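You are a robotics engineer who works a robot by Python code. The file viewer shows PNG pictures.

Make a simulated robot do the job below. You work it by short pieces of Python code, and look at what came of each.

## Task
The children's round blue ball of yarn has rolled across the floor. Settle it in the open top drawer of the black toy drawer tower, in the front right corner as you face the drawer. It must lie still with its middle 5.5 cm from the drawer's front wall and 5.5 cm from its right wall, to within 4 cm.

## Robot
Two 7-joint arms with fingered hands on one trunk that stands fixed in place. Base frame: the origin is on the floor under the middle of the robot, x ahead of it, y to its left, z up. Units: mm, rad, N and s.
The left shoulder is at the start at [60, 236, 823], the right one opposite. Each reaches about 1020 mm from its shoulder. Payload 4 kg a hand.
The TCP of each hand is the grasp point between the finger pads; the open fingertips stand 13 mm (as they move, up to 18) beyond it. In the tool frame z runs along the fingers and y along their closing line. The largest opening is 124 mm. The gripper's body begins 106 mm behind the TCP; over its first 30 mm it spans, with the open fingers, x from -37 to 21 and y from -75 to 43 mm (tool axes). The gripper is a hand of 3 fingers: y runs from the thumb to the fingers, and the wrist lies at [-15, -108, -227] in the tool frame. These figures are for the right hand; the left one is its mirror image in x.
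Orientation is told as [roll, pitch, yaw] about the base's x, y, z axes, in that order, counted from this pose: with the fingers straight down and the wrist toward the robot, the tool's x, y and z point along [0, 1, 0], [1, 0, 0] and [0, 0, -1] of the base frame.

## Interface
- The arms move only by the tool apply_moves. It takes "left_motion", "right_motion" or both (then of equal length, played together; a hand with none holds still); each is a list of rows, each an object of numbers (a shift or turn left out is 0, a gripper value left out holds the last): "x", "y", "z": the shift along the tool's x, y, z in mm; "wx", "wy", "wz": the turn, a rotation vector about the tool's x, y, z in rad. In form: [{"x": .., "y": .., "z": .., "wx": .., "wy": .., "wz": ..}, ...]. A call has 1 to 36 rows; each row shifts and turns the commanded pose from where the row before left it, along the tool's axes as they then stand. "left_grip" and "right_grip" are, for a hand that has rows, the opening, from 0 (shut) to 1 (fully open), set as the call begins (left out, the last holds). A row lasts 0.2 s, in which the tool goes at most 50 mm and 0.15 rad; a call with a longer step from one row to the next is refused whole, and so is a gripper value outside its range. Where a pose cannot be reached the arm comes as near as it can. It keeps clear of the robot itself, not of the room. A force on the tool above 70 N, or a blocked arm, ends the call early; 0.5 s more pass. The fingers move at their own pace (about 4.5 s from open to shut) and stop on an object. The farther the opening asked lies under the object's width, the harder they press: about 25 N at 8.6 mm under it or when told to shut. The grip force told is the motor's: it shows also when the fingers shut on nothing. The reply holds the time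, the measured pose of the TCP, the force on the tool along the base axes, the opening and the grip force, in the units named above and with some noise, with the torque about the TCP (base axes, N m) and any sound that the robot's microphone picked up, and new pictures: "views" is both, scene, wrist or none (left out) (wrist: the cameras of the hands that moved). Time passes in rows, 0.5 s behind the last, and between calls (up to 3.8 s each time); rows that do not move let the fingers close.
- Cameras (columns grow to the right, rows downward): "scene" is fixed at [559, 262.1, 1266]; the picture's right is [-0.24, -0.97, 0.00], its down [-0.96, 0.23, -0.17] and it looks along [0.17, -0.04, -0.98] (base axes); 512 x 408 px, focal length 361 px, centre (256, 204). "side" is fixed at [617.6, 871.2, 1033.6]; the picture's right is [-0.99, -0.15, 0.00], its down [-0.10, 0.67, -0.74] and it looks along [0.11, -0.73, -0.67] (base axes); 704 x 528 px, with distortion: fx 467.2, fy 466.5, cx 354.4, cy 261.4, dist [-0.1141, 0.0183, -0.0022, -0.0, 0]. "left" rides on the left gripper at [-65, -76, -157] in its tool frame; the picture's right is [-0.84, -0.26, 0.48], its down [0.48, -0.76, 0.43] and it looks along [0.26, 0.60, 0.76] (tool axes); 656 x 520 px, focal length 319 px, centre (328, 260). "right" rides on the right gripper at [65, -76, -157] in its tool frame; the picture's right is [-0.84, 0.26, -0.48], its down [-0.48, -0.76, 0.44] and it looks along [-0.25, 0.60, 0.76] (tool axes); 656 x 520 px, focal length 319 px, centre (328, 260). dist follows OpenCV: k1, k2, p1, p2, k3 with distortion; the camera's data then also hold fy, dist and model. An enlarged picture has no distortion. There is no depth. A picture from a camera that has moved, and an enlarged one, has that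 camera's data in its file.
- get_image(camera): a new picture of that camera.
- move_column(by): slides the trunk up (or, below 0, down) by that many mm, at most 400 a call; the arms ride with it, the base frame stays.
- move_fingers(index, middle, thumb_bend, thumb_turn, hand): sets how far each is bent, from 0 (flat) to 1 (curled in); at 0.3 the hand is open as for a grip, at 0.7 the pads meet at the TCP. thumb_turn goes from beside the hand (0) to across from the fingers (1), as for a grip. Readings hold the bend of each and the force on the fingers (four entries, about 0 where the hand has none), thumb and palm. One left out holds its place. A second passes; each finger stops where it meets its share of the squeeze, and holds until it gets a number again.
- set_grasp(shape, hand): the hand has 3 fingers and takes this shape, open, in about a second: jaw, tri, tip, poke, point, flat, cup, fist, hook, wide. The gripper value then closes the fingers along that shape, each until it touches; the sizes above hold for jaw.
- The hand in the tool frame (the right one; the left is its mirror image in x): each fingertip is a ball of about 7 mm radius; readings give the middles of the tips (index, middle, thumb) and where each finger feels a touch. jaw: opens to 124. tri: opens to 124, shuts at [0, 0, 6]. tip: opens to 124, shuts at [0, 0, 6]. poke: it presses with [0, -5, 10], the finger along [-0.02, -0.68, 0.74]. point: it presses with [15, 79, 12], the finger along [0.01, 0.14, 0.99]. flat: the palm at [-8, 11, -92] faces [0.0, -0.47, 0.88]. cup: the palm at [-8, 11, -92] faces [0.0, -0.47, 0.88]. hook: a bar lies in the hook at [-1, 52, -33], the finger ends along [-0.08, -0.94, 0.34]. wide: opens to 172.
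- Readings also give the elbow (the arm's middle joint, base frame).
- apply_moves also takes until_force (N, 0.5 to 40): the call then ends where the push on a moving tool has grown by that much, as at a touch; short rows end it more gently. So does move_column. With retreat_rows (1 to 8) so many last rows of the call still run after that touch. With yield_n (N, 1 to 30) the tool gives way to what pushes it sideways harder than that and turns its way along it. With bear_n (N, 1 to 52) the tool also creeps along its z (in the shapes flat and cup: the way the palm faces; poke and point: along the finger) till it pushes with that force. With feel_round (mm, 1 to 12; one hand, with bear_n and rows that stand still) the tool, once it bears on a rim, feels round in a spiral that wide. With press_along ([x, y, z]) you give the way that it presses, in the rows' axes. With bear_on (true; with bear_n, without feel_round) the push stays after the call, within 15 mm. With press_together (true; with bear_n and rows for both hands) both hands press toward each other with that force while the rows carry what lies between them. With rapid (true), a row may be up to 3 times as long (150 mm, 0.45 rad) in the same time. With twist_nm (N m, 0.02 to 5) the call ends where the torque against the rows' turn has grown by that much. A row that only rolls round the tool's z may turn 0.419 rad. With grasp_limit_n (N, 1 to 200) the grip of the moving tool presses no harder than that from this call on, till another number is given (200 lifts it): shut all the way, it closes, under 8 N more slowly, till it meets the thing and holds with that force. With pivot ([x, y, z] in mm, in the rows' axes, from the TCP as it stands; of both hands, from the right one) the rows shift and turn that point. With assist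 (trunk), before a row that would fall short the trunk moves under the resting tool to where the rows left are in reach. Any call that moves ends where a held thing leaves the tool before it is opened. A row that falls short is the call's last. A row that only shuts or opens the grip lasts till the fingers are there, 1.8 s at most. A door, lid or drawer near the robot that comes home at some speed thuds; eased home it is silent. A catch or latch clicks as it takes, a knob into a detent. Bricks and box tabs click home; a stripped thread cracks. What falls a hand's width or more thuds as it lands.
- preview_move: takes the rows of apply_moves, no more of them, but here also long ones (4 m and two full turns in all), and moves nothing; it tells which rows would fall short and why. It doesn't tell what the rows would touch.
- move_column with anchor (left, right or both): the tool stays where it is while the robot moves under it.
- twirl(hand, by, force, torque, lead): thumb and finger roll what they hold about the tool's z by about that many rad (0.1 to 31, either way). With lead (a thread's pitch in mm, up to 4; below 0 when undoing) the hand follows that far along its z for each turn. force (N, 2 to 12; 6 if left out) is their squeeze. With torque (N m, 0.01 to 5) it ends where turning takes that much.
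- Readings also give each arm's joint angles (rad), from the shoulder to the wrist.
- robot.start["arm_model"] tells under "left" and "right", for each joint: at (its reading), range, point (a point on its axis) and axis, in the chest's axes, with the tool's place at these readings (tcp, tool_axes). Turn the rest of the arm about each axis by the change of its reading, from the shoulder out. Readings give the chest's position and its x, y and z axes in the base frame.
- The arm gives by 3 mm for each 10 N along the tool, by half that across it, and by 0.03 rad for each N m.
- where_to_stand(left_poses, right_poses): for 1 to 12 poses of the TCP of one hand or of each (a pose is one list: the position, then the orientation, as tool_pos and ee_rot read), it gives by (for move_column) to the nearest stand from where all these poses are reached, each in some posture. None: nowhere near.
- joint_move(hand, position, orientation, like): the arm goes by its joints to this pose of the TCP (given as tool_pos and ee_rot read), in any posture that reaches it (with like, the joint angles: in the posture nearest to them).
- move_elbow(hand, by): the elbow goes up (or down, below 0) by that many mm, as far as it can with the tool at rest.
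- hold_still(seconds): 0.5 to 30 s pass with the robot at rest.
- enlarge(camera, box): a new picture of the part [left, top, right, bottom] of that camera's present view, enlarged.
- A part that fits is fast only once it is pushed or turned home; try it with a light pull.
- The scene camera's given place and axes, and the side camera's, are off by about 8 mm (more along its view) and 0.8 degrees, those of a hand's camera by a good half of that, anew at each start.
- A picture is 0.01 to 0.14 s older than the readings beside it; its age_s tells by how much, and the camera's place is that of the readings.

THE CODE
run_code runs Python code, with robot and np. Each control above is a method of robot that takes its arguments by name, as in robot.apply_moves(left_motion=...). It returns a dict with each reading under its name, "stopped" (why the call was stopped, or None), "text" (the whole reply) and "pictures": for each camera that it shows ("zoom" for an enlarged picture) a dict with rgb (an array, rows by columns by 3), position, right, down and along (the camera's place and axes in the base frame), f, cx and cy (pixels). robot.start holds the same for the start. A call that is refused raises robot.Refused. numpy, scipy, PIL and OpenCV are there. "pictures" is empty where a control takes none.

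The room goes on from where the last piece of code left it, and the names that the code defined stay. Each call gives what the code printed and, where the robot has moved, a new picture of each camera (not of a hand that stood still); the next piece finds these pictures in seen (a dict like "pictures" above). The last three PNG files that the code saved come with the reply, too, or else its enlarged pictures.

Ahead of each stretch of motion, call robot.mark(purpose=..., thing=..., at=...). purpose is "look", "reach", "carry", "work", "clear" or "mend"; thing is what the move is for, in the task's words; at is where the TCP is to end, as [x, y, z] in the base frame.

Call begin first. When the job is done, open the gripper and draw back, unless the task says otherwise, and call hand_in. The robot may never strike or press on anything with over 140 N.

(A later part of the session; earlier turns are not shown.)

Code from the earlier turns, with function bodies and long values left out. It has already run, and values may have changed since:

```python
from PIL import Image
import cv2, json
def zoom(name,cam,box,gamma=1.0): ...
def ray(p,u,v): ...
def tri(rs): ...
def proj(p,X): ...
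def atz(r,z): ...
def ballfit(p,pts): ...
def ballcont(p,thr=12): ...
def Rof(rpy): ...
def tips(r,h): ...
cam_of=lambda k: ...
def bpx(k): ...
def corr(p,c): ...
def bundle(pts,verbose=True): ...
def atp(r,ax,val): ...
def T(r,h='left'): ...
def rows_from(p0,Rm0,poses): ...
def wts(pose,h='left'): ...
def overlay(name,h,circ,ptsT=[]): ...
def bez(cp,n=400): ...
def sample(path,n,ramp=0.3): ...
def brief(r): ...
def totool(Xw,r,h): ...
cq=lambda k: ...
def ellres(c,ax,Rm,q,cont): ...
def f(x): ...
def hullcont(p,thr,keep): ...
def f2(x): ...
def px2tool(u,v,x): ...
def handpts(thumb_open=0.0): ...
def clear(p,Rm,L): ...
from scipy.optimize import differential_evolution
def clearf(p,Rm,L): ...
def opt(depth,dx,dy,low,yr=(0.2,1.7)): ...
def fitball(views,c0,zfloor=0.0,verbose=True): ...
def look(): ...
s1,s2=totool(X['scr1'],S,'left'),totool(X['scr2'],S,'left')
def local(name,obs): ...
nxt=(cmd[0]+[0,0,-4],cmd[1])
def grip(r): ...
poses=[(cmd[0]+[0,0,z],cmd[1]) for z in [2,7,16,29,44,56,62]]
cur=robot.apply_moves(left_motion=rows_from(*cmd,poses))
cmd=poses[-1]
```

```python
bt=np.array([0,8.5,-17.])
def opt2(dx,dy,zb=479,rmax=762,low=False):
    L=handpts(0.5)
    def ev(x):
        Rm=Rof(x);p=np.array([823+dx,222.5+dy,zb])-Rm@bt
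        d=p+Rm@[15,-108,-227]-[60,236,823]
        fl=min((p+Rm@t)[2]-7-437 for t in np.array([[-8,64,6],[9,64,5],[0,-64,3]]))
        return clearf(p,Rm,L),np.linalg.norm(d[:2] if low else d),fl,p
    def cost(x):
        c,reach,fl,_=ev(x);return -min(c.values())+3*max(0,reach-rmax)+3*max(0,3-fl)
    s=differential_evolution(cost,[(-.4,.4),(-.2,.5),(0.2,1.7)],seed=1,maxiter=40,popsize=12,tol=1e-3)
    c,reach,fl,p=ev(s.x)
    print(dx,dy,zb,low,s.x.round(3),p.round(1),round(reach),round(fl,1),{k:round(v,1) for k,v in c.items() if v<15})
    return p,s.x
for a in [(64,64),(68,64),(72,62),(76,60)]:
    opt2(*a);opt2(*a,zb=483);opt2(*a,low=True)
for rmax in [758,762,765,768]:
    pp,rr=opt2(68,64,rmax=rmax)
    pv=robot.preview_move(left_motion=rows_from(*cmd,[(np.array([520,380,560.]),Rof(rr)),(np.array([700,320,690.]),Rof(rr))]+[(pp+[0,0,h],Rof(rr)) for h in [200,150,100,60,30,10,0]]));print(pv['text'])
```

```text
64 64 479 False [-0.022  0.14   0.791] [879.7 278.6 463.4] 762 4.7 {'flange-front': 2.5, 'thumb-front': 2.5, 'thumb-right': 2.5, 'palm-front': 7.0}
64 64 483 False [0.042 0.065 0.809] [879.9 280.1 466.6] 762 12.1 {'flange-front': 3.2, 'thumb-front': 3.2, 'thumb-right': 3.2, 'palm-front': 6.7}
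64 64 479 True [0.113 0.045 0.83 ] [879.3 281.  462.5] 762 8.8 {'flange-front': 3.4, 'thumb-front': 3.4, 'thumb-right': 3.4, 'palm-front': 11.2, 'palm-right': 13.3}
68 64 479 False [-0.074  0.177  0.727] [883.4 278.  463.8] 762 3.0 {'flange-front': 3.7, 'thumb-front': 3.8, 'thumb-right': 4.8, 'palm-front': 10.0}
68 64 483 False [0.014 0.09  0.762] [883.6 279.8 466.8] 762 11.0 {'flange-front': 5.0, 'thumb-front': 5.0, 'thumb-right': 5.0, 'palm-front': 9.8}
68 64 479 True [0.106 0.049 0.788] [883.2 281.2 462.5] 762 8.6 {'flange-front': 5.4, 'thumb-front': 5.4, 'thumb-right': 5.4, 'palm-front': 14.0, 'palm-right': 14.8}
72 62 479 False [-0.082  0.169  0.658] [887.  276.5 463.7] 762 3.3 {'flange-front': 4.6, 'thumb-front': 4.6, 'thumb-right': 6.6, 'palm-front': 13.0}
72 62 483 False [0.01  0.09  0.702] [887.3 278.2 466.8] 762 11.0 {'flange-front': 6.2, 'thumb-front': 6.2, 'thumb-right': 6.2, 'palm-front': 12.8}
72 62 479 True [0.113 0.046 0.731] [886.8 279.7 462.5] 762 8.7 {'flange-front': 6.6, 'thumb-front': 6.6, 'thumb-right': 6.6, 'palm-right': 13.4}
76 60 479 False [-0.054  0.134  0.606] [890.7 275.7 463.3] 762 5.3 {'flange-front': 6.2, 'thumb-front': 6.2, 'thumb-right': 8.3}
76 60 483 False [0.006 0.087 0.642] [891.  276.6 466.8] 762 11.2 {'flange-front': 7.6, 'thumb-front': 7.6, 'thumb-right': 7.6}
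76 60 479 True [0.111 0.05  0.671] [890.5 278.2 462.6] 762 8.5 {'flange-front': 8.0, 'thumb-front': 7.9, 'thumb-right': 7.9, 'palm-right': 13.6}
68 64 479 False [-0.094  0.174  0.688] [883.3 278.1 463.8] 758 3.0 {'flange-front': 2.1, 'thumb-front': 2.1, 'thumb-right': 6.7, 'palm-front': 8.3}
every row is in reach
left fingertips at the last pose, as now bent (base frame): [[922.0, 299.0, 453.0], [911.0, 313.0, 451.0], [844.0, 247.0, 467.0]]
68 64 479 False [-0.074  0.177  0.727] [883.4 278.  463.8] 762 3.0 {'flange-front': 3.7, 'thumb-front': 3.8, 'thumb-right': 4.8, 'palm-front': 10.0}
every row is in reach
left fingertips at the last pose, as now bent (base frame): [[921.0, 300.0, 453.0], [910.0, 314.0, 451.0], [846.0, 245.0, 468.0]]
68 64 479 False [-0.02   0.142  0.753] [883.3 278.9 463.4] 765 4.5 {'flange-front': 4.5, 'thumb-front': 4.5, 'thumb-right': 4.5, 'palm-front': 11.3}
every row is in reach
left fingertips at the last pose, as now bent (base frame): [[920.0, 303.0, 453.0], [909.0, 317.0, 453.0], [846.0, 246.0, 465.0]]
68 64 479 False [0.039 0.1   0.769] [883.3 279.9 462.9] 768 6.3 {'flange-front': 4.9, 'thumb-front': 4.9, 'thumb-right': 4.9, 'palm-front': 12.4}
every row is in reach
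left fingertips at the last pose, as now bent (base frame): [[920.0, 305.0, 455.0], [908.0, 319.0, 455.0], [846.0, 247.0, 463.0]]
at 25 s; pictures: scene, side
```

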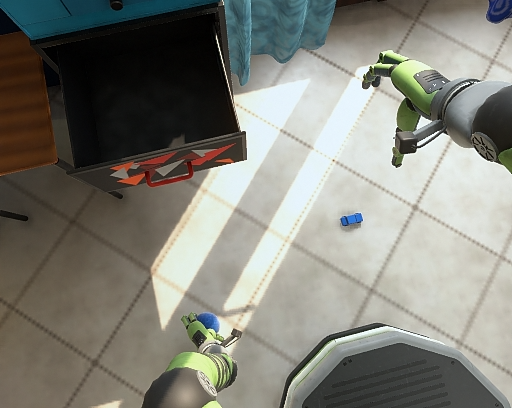

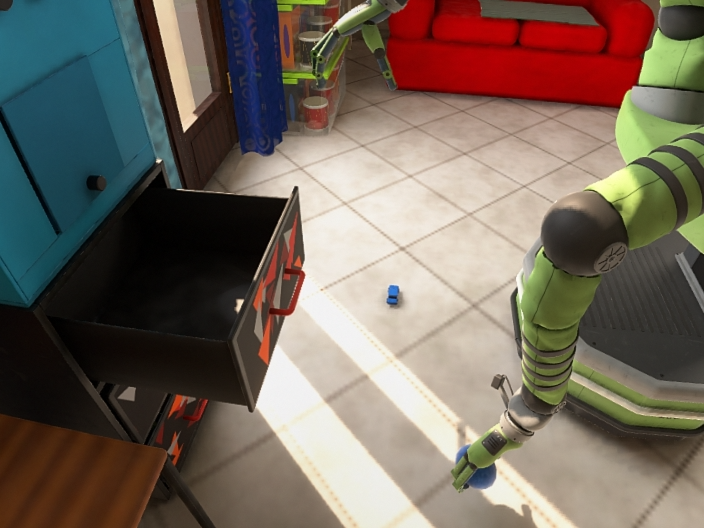

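```python
over=np.array([885,279,640.])
path=bez([cmd[0],[425,425,480],[520,370,750],[800,290,740],over])
P2,u=sample(path,30,0.25)
print(P2.round(0).tolist(),np.linalg.norm(np.diff(P2,axis=0),axis=1).max())
L=handpts(-0.5);L['ball']=np.array([np.r_[bt,49]]);L['fing']=np.array([[0,48,5,16],[12,75,-48,12.]])
print('min clearance',min(min(clearf(q_,cmd[1],L).values()) for q_ in P2))
poses=[(q_,cmd[1]) for q_ in P2]
pv=robot.preview_move(left_motion=rows_from(*cmd,poses+[(np.array([885,279,z]),cmd[1]) for z in (590,540,490,463)]));print(pv['text'])
if 'every row is in reach' in pv['text']:
    robot.mark(purpose='carry',thing='blue ball of yarn',at=[885,279,464])
    cur=robot.apply_moves(left_motion=rows_from(*cmd,poses));brief(cur);grip(cur)
    cmd=poses[-1]
```

```text
[[416.0, 427.0, 88.0], [417.0, 427.0, 100.0], [417.0, 426.0, 119.0], [418.0, 426.0, 144.0], [420.0, 425.0, 175.0], [423.0, 424.0, 210.0], [427.0, 422.0, 247.0], [432.0, 420.0, 285.0], [438.0, 417.0, 322.0], [445.0, 414.0, 359.0], [454.0, 410.0, 396.0], [464.0, 406.0, 433.0], [477.0, 401.0, 468.0], [491.0, 395.0, 503.0], [508.0, 388.0, 537.0], [528.0, 381.0, 569.0], [550.0, 373.0, 598.0], [576.0, 364.0, 625.0], [604.0, 354.0, 649.0], [635.0, 344.0, 668.0], [669.0, 334.0, 683.0], [704.0, 323.0, 692.0], [741.0, 313.0, 696.0], [777.0, 303.0, 694.0], [810.0, 294.0, 686.0], [838.0, 288.0, 675.0], [859.0, 283.0, 663.0], [874.0, 281.0, 651.0], [882.0, 279.0, 643.0], [885.0, 279.0, 640.0]] 38.128569513902555
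min clearance 38.87807623349562
every row is in reach
left fingertips at the last pose, as now bent (base frame): [[923.0, 302.0, 454.0], [912.0, 316.0, 454.0], [847.0, 247.0, 464.0]]
stopped None
  clock 32.1
  left_tool_pos [886.4, 278.0, 643.0]
  left_ee_rot [0.001, 0.115, 0.724]
  left_wrist_force [1.1, -1.0, -1.4]
  left_torque [0.0, 0.0, -0.02]
  left_gripper_width 81.5
  left_grasp_force 5.7
  left_finger forces [1.9, 1.3, 0.1, 0.0, 3.6, 0.0]
  left_fingertips [[-7.8, 43.9, 5.3], [9.0, 43.6, 5.1], [0.0, -46.0, 6.1]]
  left_joint angles [-0.328, 1.431, -1.379, 0.628, 0.731, 1.004, 0.545]
  left_elbow [445.2, 165.9, 896.8]
  chest position [1.7, -0.3, 822.8]
32.1 None [886.4, 278.0, 643.0] w 81.5 5.7 [1.9, 1.3, 0.1, 0.0, 3.6, 0.0] [[-7.8, 43.9, 5.3], [9.0, 43.6, 5.1], [0.0, -46.0, 6.1]] [[-7.1, 41.3, -1.7], [7.8, 39.6, 1.4], [-1.9, -21.8, -19.9]] None [1.1, -1.0, -1.4]
at 32 s; pictures: scene, left, side
```

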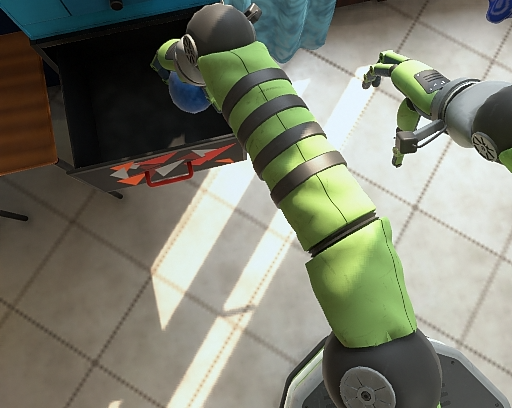

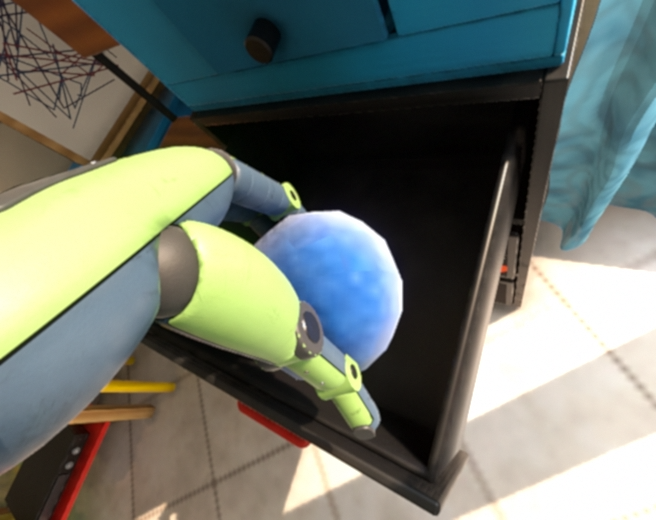

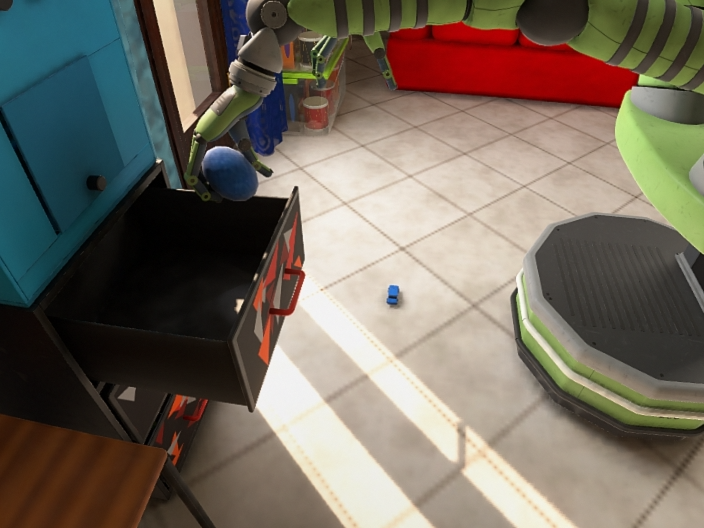

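```python
zoom('o_left','left',[290,330,520,520],0.55)
zoom('o_side','side',[160,60,330,260],0.8)
q=cq('o_left');im=np.array(Image.open('o_left.png'))
def dline(im,q,a,b,col):
    for t in np.linspace(0,1,40):
        u=proj(q,np.array(a)*(1-t)+np.array(b)*t);cv2.circle(im,tuple(int(round(v)) for v in u),1,col,-1)
dline(im,q,[824,206,597],[824,350,597],(255,0,0));dline(im,q,[814,206,597],[814,350,597],(255,255,0))
dline(im,q,[824,222.5,577],[960,222.5,577],(0,255,0));dline(im,q,[824,215,577],[960,215,577],(0,255,255))
dline(im,q,[824,222.5,437],[824,400,437],(255,0,255))
Image.fromarray(im).save('o_left_ov.png')
```

```text
o_left {'position': array([885.2, 189.2, 810.5]), 'right': array([ 0.3225, -0.8325, -0.4503]), 'down': array([-0.9237, -0.1728, -0.3421]), 'along': array([ 0.207 ,  0.5263, -0.8247]), 'f': 872.6, 'cx': 117.3, 'cy': -191.6, 'age_s': 0.104, 'rgb': (520, 656, 3)}
o_side {'position': array([ 617.6,  871.2, 1033.6]), 'right': array([-0.9885, -0.1514,  0.    ]), 'down': array([-0.1019,  0.665 , -0.7399]), 'along': array([ 0.112 , -0.7314, -0.6727]), 'f': 1176.4, 'cx': 637.5, 'cy': 527.7, 'age_s': 0.115, 'rgb': (525, 704, 3)}
at 32 s; pictures: o_left.png, o_side.png, o_left_ov.png
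```

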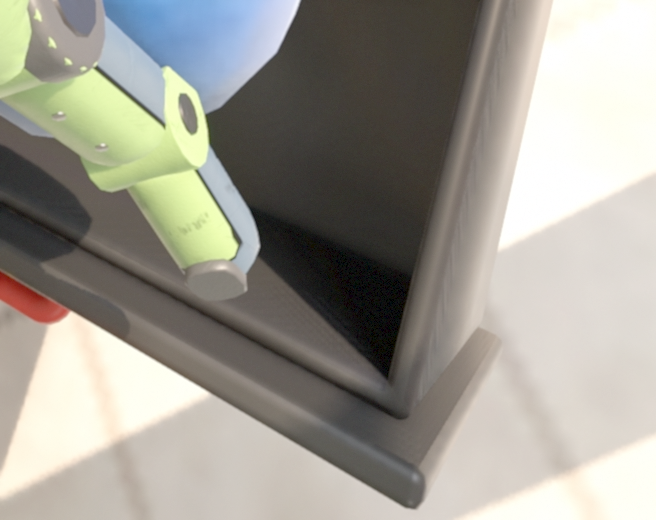

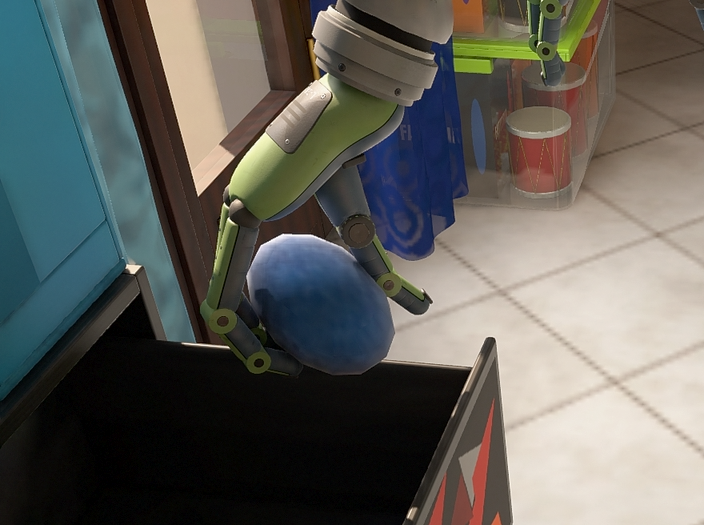

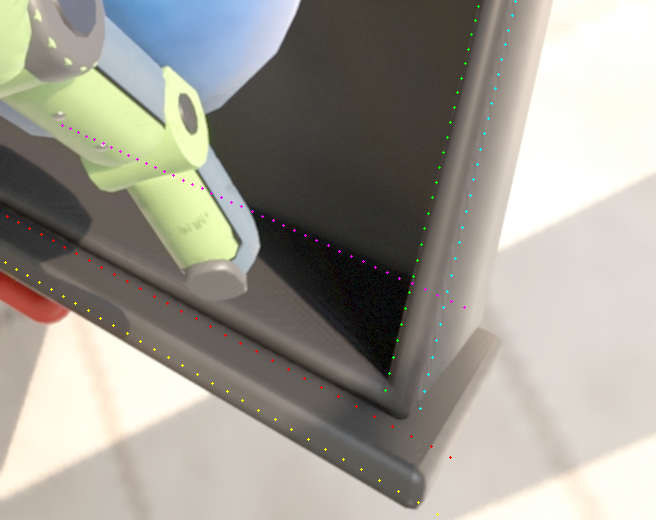

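```python
print(atp(ray(q,388,378),2,576),atp(ray(q,330,238),2,437),atp(ray(q,400,457),2,596),atp(ray(q,385,496),2,595))
boxes={'panel':([813,206,422],[820.5,553,598]),'front':([820,215,431],[826,545,578]),'right':([824,215,431],[1150,222.5,578])}
pc,Rc=T(cur);off=pc-cmd[0];print('off',off)
goal=np.array([885.,279,462])
print({k:round(v,1) for k,v in clearf(goal,Rc,handpts(0.5)).items() if v<15},goal+Rc@bt,np.linalg.norm(goal+Rc@[15,-108,-227]-[60,236,823]))
mid=goal+[0,0,20]-off
Pp,u=sample(bez([cmd[0],mid]),9,0.4)
poses=[(q_,cmd[1]) for q_ in Pp]
robot.mark(purpose='carry',thing='blue ball of yarn',at=goal.tolist())
cur=robot.apply_moves(left_motion=rows_from(*cmd,poses));brief(cur);grip(cur)
cmd=poses[-1]
zoom('p_side','side',[200,130,330,310],0.7)
pc,Rc=T(cur);print({k:round(v,1) for k,v in clearf(np.r_[pc[:2],462],Rc,handpts(0.5)).items() if v<15})
```

```text
[826.2 222.7 576. ] [826.7 272.5 437. ] [819.3 214.6 596. ] [811.3 215.7 595. ]
off [ 1.4 -1.   3. ]
{'flange-panel': 6.6, 'thumb-panel': 8.3, 'thumb-front': 2.8, 'thumb-right': 6.5} [892.79846314 285.87247394 477.91235604] 764.3314022677313
stopped None
  clock 34.4
  left_tool_pos [882.9, 280.0, 480.7]
  left_ee_rot [0.001, 0.115, 0.724]
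  left_wrist_force [-0.6, -0.8, 0.2]
  left_torque [0.02, 0.04, -0.02]
  left_gripper_width 81.5
  left_grasp_force 5.8
  left_finger forces [2.0, 1.5, 0.0, 0.0, 3.6, 0.0]
  left_fingertips [[-7.8, 43.9, 5.3], [9.0, 43.6, 5.1], [0.0, -46.0, 6.1]]
  left_joint angles [-0.241, 1.641, -1.358, 0.604, 0.787, 0.817, 0.602]
  left_elbow [451.6, 172.6, 807.2]
  chest position [1.7, 0.4, 823.3]
34.4 None [882.9, 280.0, 480.7] w 81.5 5.8 [2.0, 1.5, 0.0, 0.0, 3.6, 0.0] [[-7.8, 43.9, 5.3], [9.0, 43.6, 5.1], [0.0, -46.0, 6.1]] [[-6.8, 41.1, -2.1], [7.6, 40.2, 1.5], [-2.9, -22.7, -20.3]] None [-0.6, -0.8, 0.2]
p_side {'position': array([ 617.6,  871.2, 1033.6]), 'right': array([-0.9885, -0.1514,  0.    ]), 'down': array([-0.1019,  0.665 , -0.7399]), 'along': array([ 0.112 , -0.7314, -0.6727]), 'f': 1335.0, 'cx': 611.9, 'cy': 383.1, 'age_s': 0.116, 'rgb': (525, 704, 3)}
{'flange-panel': 4.7, 'thumb-panel': 6.2, 'thumb-front': 0.7, 'thumb-right': 7.5, 'palm-panel': 13.5}
at 34 s; pictures: scene, left, side, p_side.png
```

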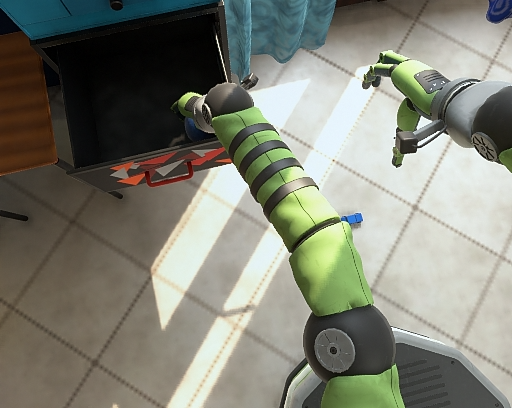

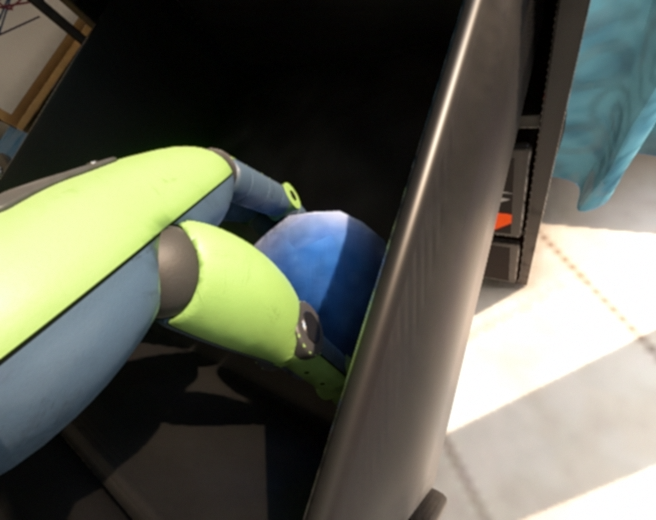

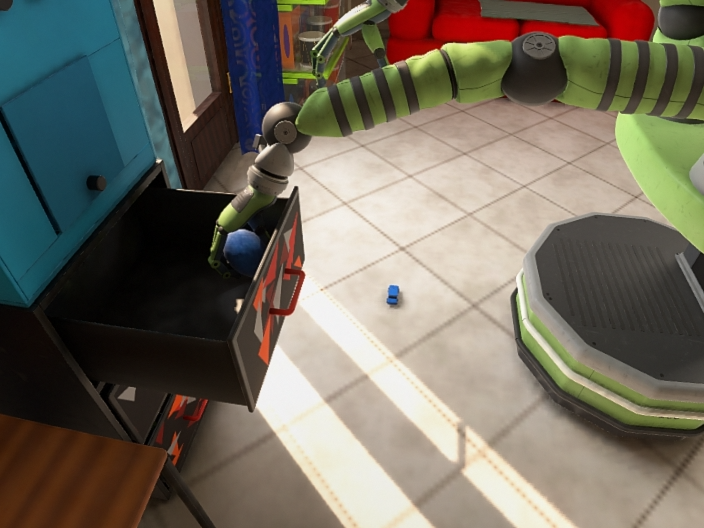

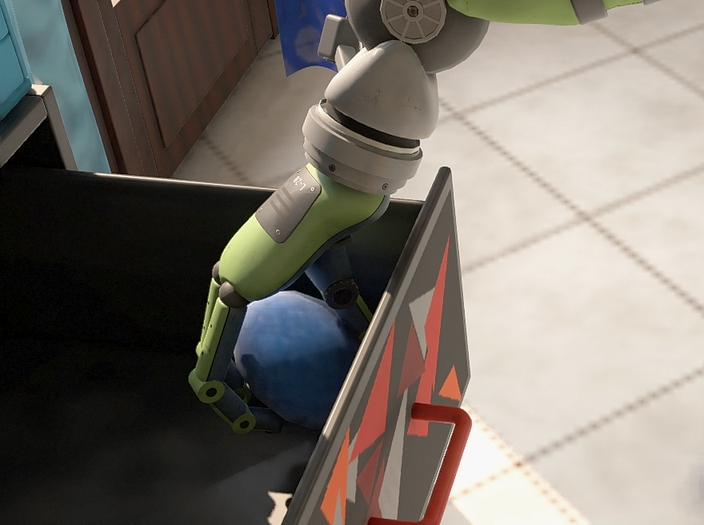

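```python
tgt=cmd[0]+[2.2,-2,-19]
Pp,u=sample(bez([cmd[0],cmd[0]+[2.2,-2,-8],tgt]),6,0.3)
poses=[(q_,cmd[1]) for q_ in Pp]
robot.mark(purpose='carry',thing='blue ball of yarn',at=[885,278,462])
cur=robot.apply_moves(left_motion=rows_from(*cmd,poses)+[{},{},{}],until_force=3);brief(cur);grip(cur)
if cur['stopped'] is None: cmd=poses[-1]
zoom('p_side','side',[200,130,330,310],0.7)
zoom('p_left','left',[200,160,460,420],0.6)
```

```text
stopped None
  clock 36.4
  left_tool_pos [885.2, 278.6, 459.9]
  left_ee_rot [0.004, 0.118, 0.726]
  left_wrist_force [-0.2, 0.1, -0.2]
  left_torque [-0.01, 0.01, -0.02]
  left_gripper_width 75.7
  left_grasp_force 6.2
  left_finger forces [1.9, 1.8, 0.0, 0.1, 4.5, 0.0]
  left_fingertips [[-9.5, 44.1, 5.2], [9.0, 43.6, 5.1], [-0.6, -45.7, 5.0]]
  left_joint angles [-0.199, 1.674, -1.363, 0.531, 0.773, 0.822, 0.648]
  left_elbow [453.9, 184.3, 790.9]
  chest position [1.8, 0.4, 823.3]
36.4 None [885.2, 278.6, 459.9] w 75.7 6.2 [1.9, 1.8, 0.0, 0.1, 4.5, 0.0] [[-9.5, 44.1, 5.2], [9.0, 43.6, 5.1], [-0.6, -45.7, 5.0]] [[-8.2, 41.3, -2.0], [7.3, 40.1, 0.6], [-2.8, -20.4, -20.7]] [-0.07, 0.31, -0.79] [-0.2, 0.1, -0.2]
p_side {'position': array([ 617.6,  871.2, 1033.6]), 'right': array([-0.9885, -0.1514,  0.    ]), 'down': array([-0.1019,  0.665 , -0.7399]), 'along': array([ 0.112 , -0.7314, -0.6727]), 'f': 1335.0, 'cx': 611.9, 'cy': 383.1, 'age_s': 0.117, 'rgb': (525, 704, 3)}
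p_left {'position': array([884.5, 189.4, 627.5]), 'right': array([ 0.3229, -0.8329, -0.4495]), 'down': array([-0.9231, -0.1725, -0.3436]), 'along': array([ 0.2087,  0.5259, -0.8245]), 'f': 637.7, 'cx': 324.0, 'cy': 200.0, 'age_s': 0.105, 'rgb': (520, 656, 3)}
at 36 s; pictures: scene, left, side, p_side.png, p_left.png
```

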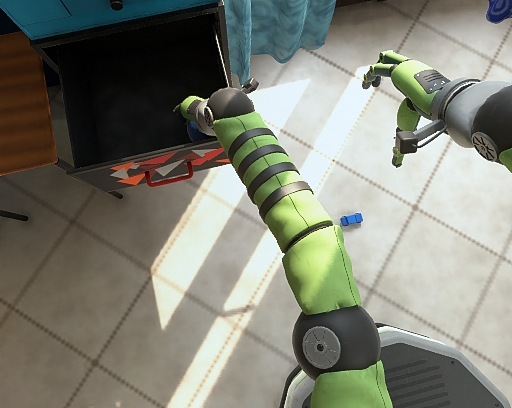

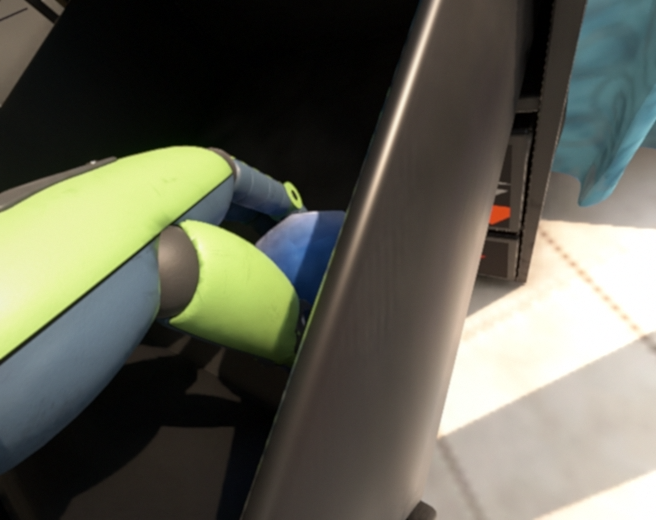

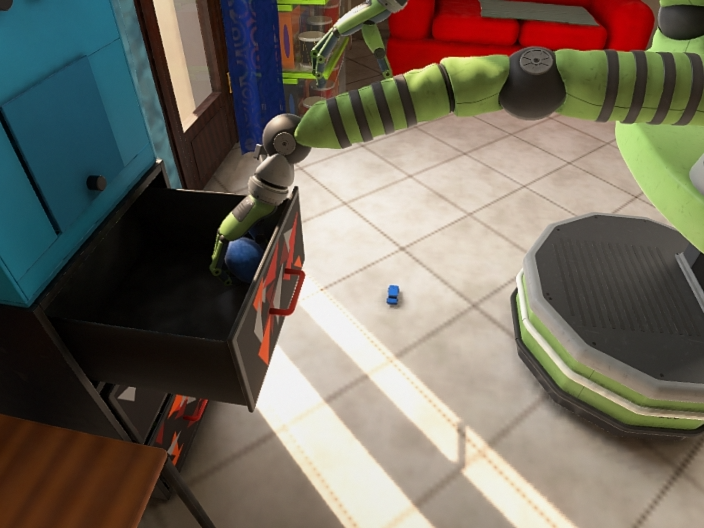

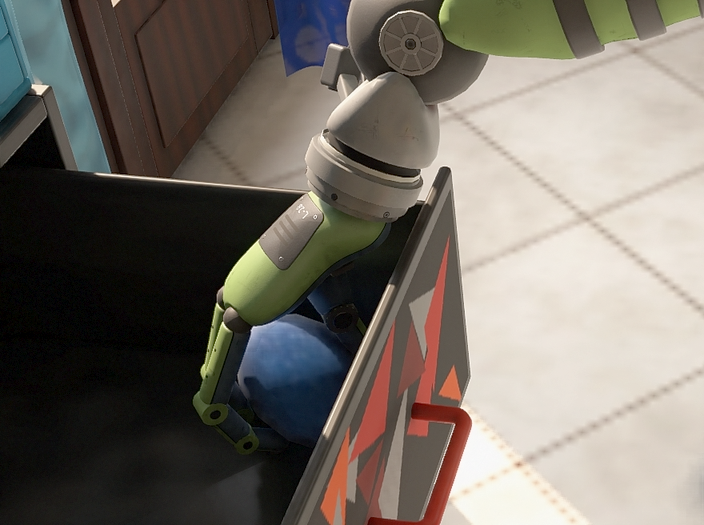

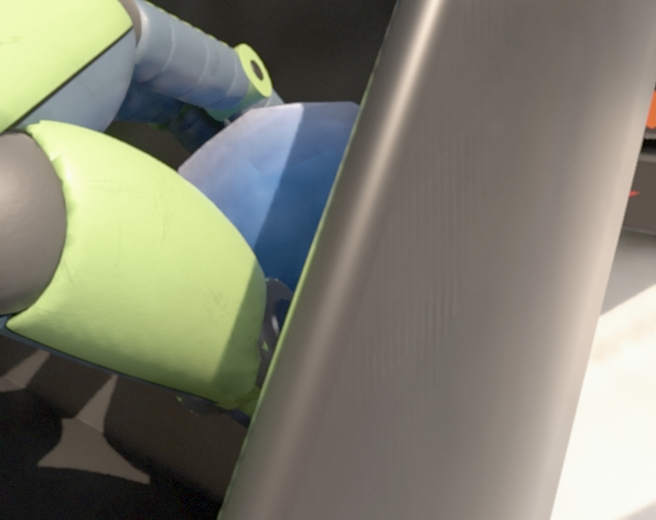

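```python
robot.mark(purpose='clear',thing='blue ball of yarn',at=[885,279,460])
cur=robot.apply_moves(left_motion=[{}],left_grip=0.88);grip(cur);print(cur['left_bend'])
zoom('r_side','side',[200,190,300,310],0.6)
zoom('r_left','left',[200,160,460,420],0.6)
zoom('r_scene','scene',[160,80,260,160],0.6)
```

```text
38.0 None [885.3, 278.5, 460.1] w 109.3 0.1 [0.0, 0.0, 0.0, 0.0, 0.0, 0.0] [[-7.4, 62.3, 4.6], [9.6, 60.8, 5.1], [0.1, -63.3, 3.7]] None [0.03, 0.15, -0.32] [-0.5, 0.0, -0.7]
[0.35, 0.35, 0.34, 0.98]
r_side {'position': array([ 617.6,  871.2, 1033.6]), 'right': array([-0.9885, -0.1514,  0.    ]), 'down': array([-0.1019,  0.665 , -0.7399]), 'along': array([ 0.112 , -0.7314, -0.6727]), 'f': 2010.6, 'cx': 806.4, 'cy': 311.4, 'age_s': 0.118, 'rgb': (525, 704, 3)}
r_left {'position': array([884.5, 189.4, 627.8]), 'right': array([ 0.3232, -0.8329, -0.4492]), 'down': array([-0.9229, -0.1725, -0.3442]), 'along': array([ 0.2093,  0.5258, -0.8244]), 'f': 637.7, 'cx': 324.0, 'cy': 200.0, 'age_s': 0.106, 'rgb': (520, 656, 3)}
r_scene {'position': array([ 559. ,  262.1, 1266. ]), 'right': array([-0.238 , -0.9713,  0.    ]), 'down': array([-0.9564,  0.2344, -0.1741]), 'along': array([ 0.1691, -0.0414, -0.9847]), 'f': 1839.6, 'cx': 490.6, 'cy': 632.4, 'age_s': 0.098, 'rgb': (408, 512, 3)}
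at 38 s; pictures: scene, left, side, r_side.png, r_left.png, r_scene.png
```

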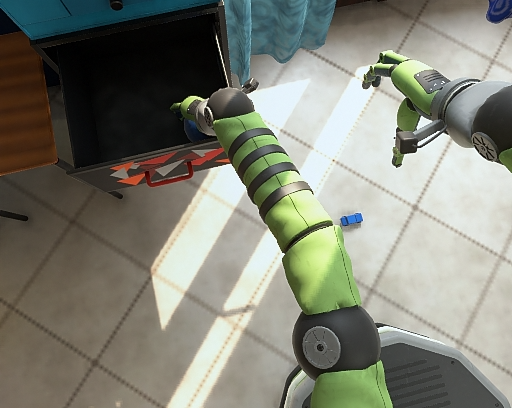

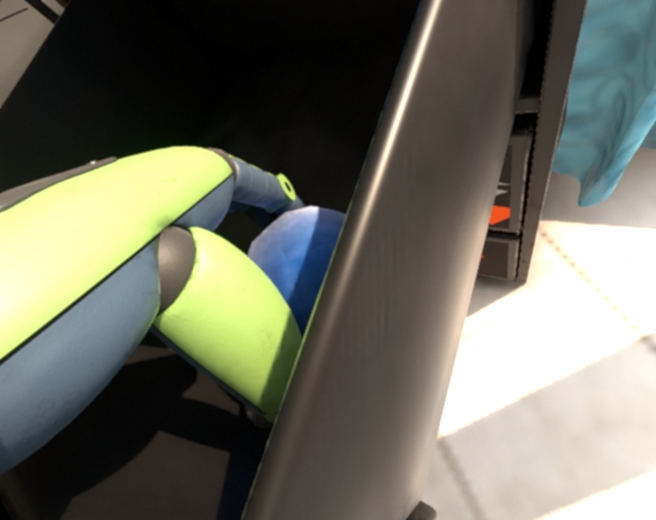

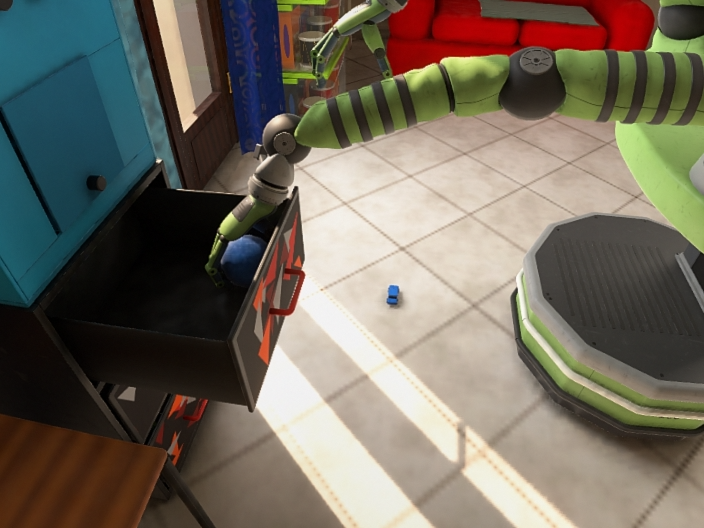

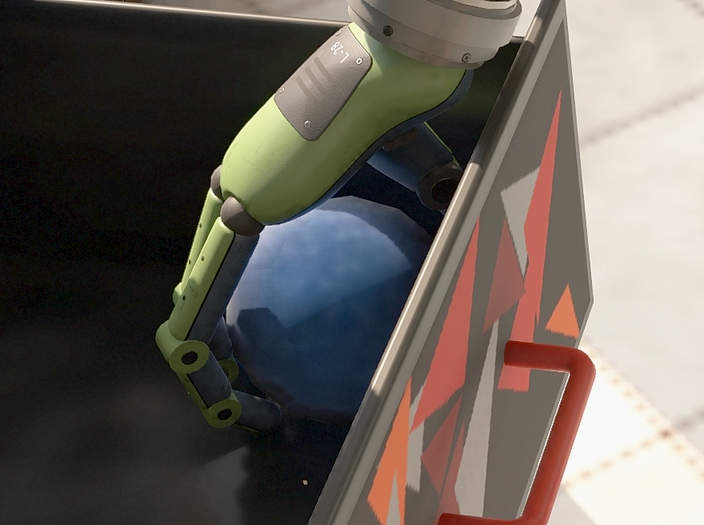

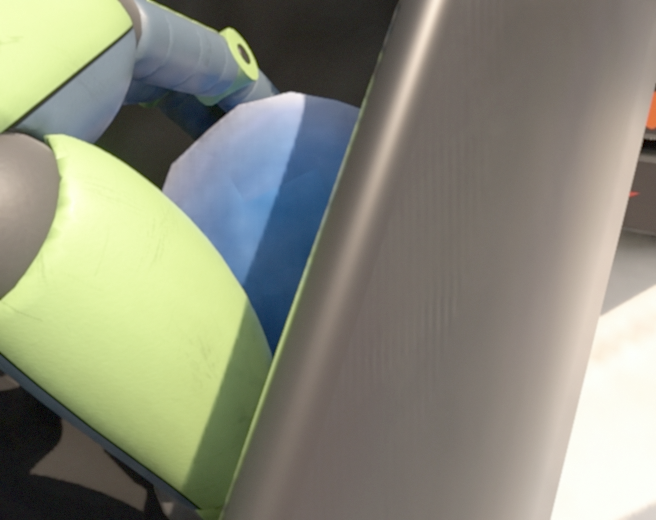

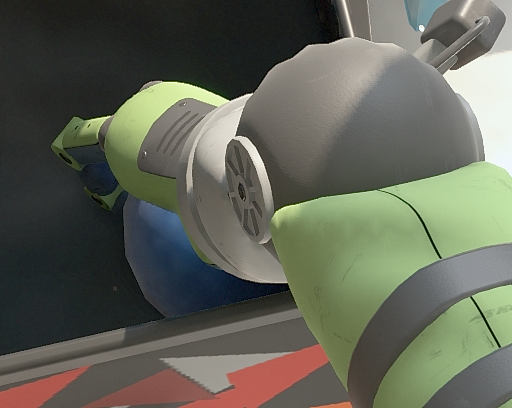

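```python
pc,Rc=T(cur)
q1=local('r_side',[(s1,(307,124)),(s2,(359,62))])
q2=local('r_scene',[(s1,(144,157))])
q3=cq('r_left')
c1=np.array([(345,195),(375,200),(400,210),(432,238),(240,285),(227,318),(233,355),(255,388),(290,412),(330,422)],float)
c2=np.array([(123,210),(125,255),(145,297),(163,316)],float)
c3=np.array([(164,188),(172,163),(205,132),(240,104),(290,92),(325,97),(358,108)],float)
xx=fitball([(q1,c1),(q2,c2),(q3,c3)],[890,290,476],zfloor=None)
print(xx[:3],totool(xx[:3],cur,'left'),'from walls',xx[0]-826.2,xx[1]-222.6)
zoom('r2_left','left',[200,160,460,420],0.6)
```

```text
r_side [[-4.0, -3.1], [-3.3, -2.1]]
r_scene [[2.0, 1.5]]
    [898.  286.8 477.7] [ 0.38 -0.44 -0.81] 6.9
[897.9864097  286.78908783 477.73548792] [ -2.1  12.9 -19.2] from walls 71.78640970176184 64.1890878273675
r2_left {'position': array([884.5, 189.4, 627.8]), 'right': array([ 0.3232, -0.8329, -0.4492]), 'down': array([-0.9229, -0.1725, -0.3442]), 'along': array([ 0.2093,  0.5258, -0.8244]), 'f': 637.7, 'cx': 324.0, 'cy': 200.0, 'age_s': 0.106, 'rgb': (520, 656, 3)}
at 38 s; pictures: r2_left.png
```

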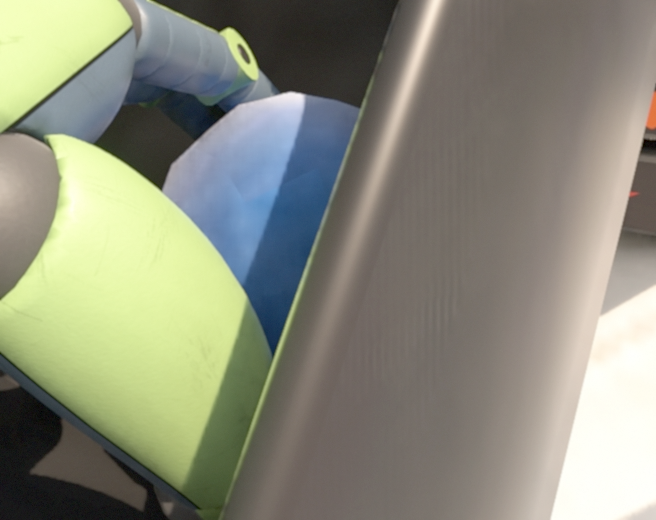

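```python
offs=[(2.5,3,2),(6,6.5,6),(8.5,8,14),(9,8.5,28),(9,8.5,50),(9,9,80),(8,10,114),(6,12,148),(2,15,178),(-4,19,198),(-9,22,207)]
poses=[(cmd[0]+o,cmd[1]) for o in offs]
pv=robot.preview_move(left_motion=rows_from(*cmd,poses));print(pv['text'])
if 'every row is in reach' in pv['text']:
    robot.mark(purpose='clear',thing='blue ball of yarn',at=poses[-1][0].round().tolist())
    cur=robot.apply_moves(left_motion=rows_from(*cmd,poses));grip(cur)
    cmd=poses[-1]
    zoom('e_side','side',[200,190,300,310],0.6)
    zoom('e_left','left',[300,260,520,520],0.6)
    zoom('e_scene','scene',[160,80,260,160],0.6)
```

```text
every row is in reach
left fingertips at the last pose, as now bent (base frame): [[926.0, 334.0, 656.0], [914.0, 346.0, 656.0], [828.0, 257.0, 671.0]]
40.9 None [874.7, 297.5, 669.6] w 108.7 0.1 [0.1, 0.0, 0.1, 0.0, 0.1, 0.0] [[-7.4, 62.3, 4.6], [9.6, 60.8, 5.1], [-0.3, -62.0, 4.4]] None None [0.2, -0.2, 0.1]
e_side {'position': array([ 617.6,  871.2, 1033.6]), 'right': array([-0.9885, -0.1514,  0.    ]), 'down': array([-0.1019,  0.665 , -0.7399]), 'along': array([ 0.112 , -0.7314, -0.6727]), 'f': 2010.6, 'cx': 806.4, 'cy': 311.4, 'age_s': 0.102, 'rgb': (525, 704, 3)}
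e_left {'position': array([876.9, 209.5, 834.3]), 'right': array([ 0.3209, -0.8328, -0.4512]), 'down': array([-0.9239, -0.1703, -0.3427]), 'along': array([ 0.2085,  0.5268, -0.824 ]), 'f': 637.7, 'cx': 164.0, 'cy': 0.0, 'age_s': 0.124, 'rgb': (520, 656, 3)}
e_scene {'position': array([ 559. ,  262.1, 1266. ]), 'right': array([-0.238 , -0.9713,  0.    ]), 'down': array([-0.9564,  0.2344, -0.1741]), 'along': array([ 0.1691, -0.0414, -0.9847]), 'f': 1839.6, 'cx': 490.6, 'cy': 632.4, 'age_s': 0.116, 'rgb': (408, 512, 3)}
at 41 s; pictures: scene, left, side, e_side.png, e_left.png, e_scene.png
```

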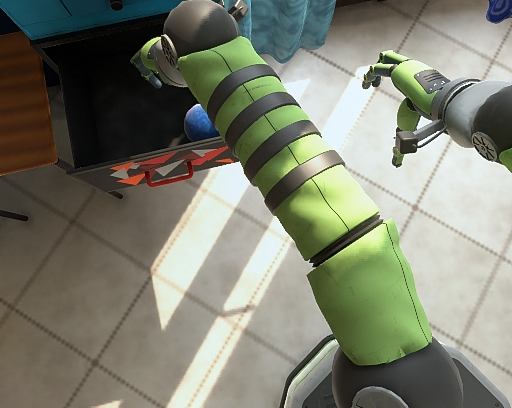

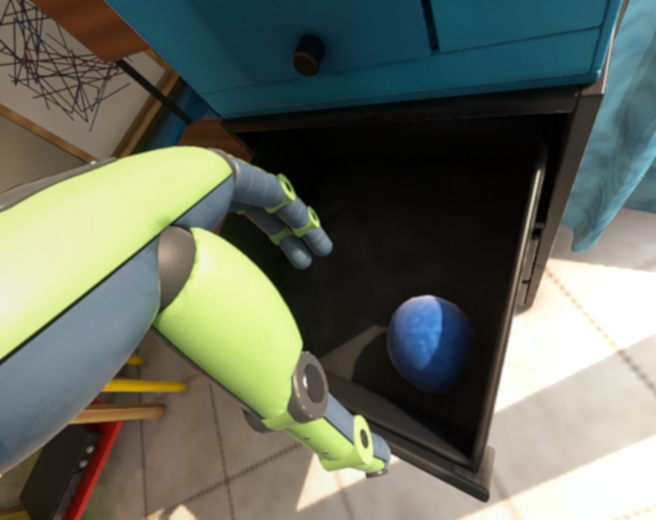

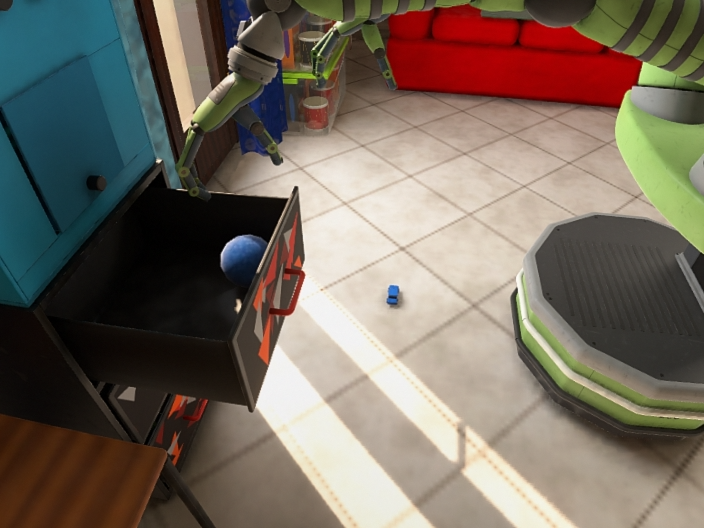

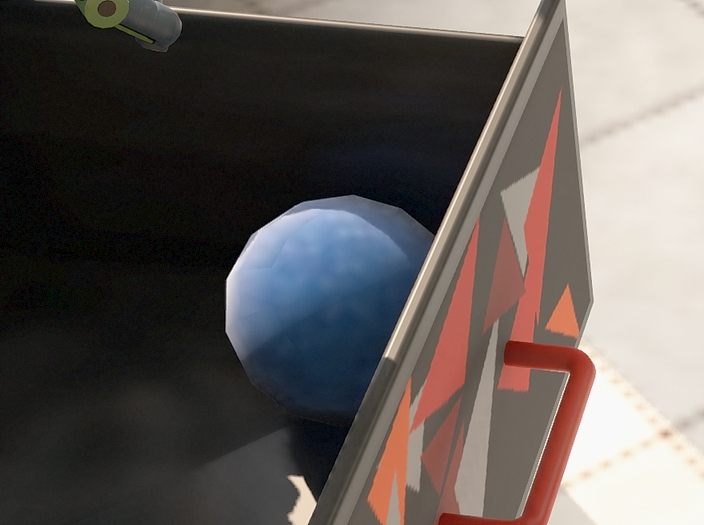

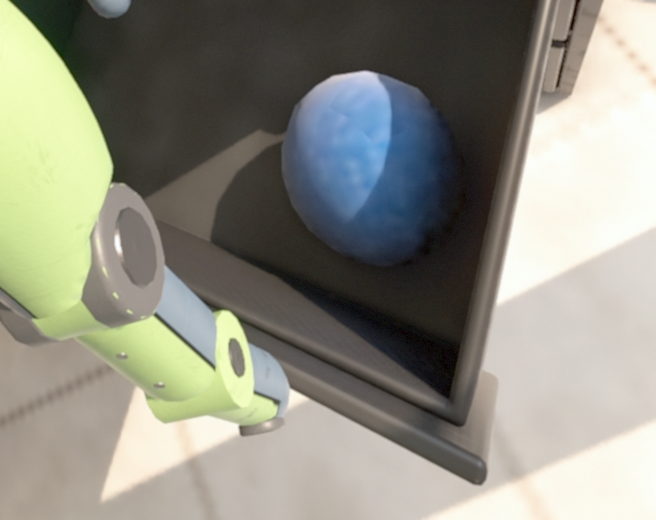

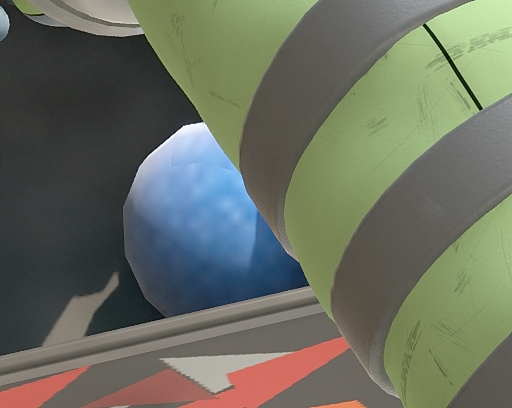

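```python
c1=np.array([(353,195),(400,210),(432,236),(300,202),(253,233),(227,277),(226,330),(250,382),(290,412),(330,422)],float)
c2=np.array([(200,123),(185,127),(146,159),(124,207),(126,255),(145,297),(163,316)],float)
c3=np.array([(367,71),(333,75),(297,103),(281,150),(290,198),(312,232),(345,257),(385,266),(420,255),(462,180),(448,128),(420,92)],float)
q3=cq('e_left')
xx=fitball([(cq('e_side'),c1),(cq('e_scene'),c2),(q3,c3)],[890,290,476],zfloor=None)
corner=atp(ray(q3,448,398),2,576);print('corner',corner)
d=xx[:2]-corner[:2];print('from walls',d,'error',np.linalg.norm(d-55))
if np.linalg.norm(d-55)<28:
    end=np.array([680,430,700.])
    Pp,u=sample(bez([cmd[0],[830,325,705],end]),9,0.35)
    poses=[(q_,cmd[1]) for q_ in Pp]
    pv=robot.preview_move(left_motion=rows_from(*cmd,poses));print(pv['text'])
    robot.mark(purpose='clear',thing='blue ball of yarn',at=end.tolist())
    cur=robot.apply_moves(left_motion=rows_from(*cmd,poses),left_grip=1.0);grip(cur)
    cmd=poses[-1]
    zoom('f_side','side',[200,190,300,310],0.6)
    zoom('f_scene','scene',[170,90,260,170],0.5)
```

```text
[899.1 286.3 478.9] [ 0.37 -0.47 -0.8 ] 5.8
corner [829.1 223.1 576. ]
from walls [70.03422963 63.2120715 ] error 17.13085459060903
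every row is in reach
left fingertips at the last pose, as now bent (base frame): [[729.0, 464.0, 689.0], [717.0, 476.0, 689.0], [632.0, 388.0, 704.0]]
43.2 None [679.1, 429.8, 702.4] w 118.3 0.1 [0.0, 0.0, 0.0, 0.0, 0.0, 0.0] [[-8.4, 68.7, 5.9], [9.5, 68.8, 4.6], [-0.4, -69.5, 1.7]] None None [-0.5, 0.0, 0.3]
f_side {'position': array([ 617.6,  871.2, 1033.6]), 'right': array([-0.9885, -0.1514,  0.    ]), 'down': array([-0.1019,  0.665 , -0.7399]), 'along': array([ 0.112 , -0.7314, -0.6727]), 'f': 2010.6, 'cx': 806.4, 'cy': 311.4, 'age_s': 0.103, 'rgb': (525, 704, 3)}
f_scene {'position': array([ 559. ,  262.1, 1266. ]), 'right': array([-0.238 , -0.9713,  0.    ]), 'down': array([-0.9564,  0.2344, -0.1741]), 'along': array([ 0.1691, -0.0414, -0.9847]), 'f': 1839.6, 'cx': 465.1, 'cy': 581.4, 'age_s': 0.117, 'rgb': (408, 512, 3)}
at 43 s; pictures: scene, left, side, f_side.png, f_scene.png
```

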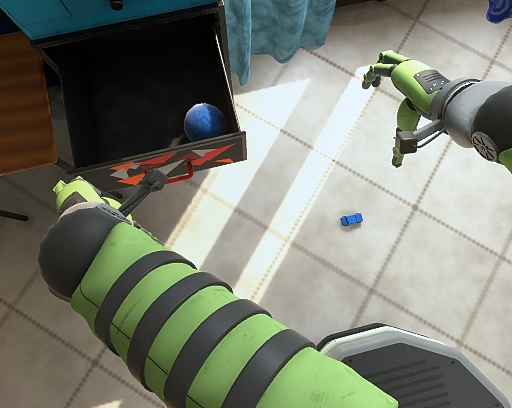

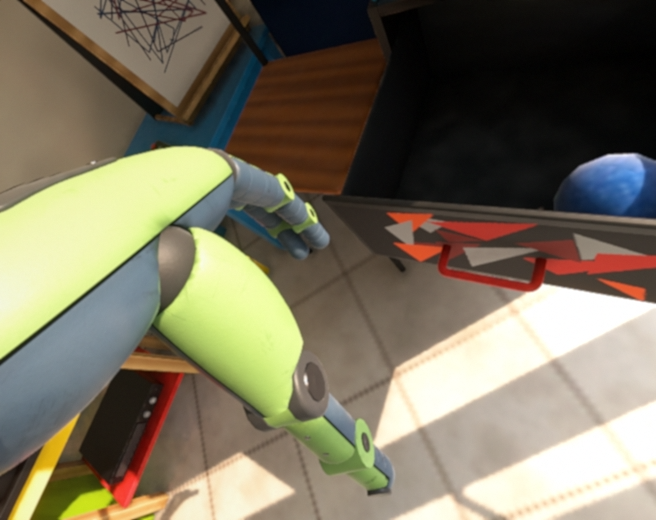

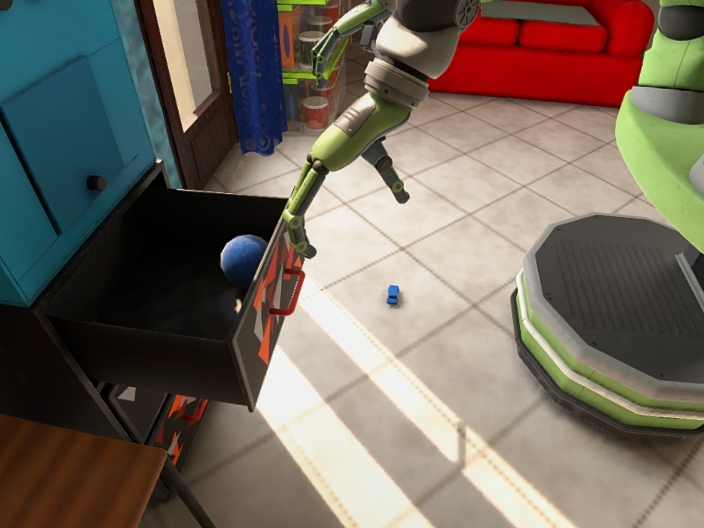

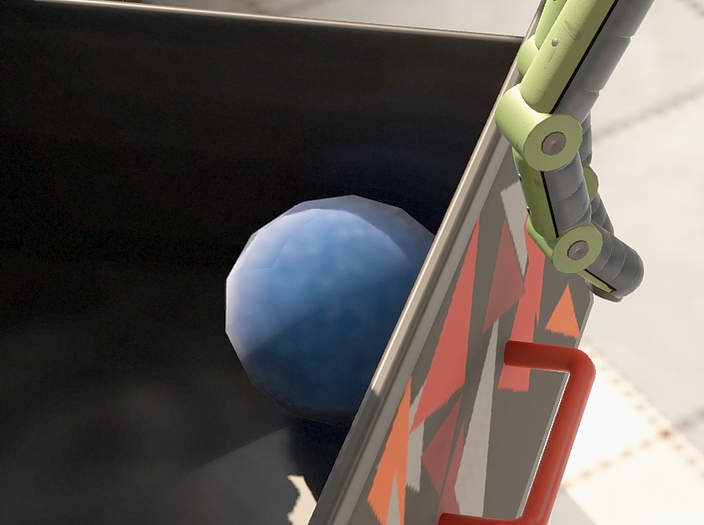

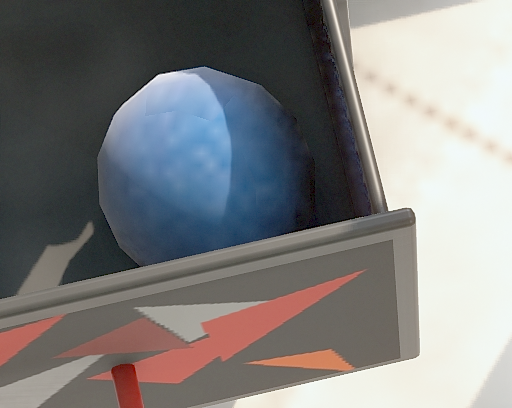

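Request:
hand_in()

```text
Handed in.
```

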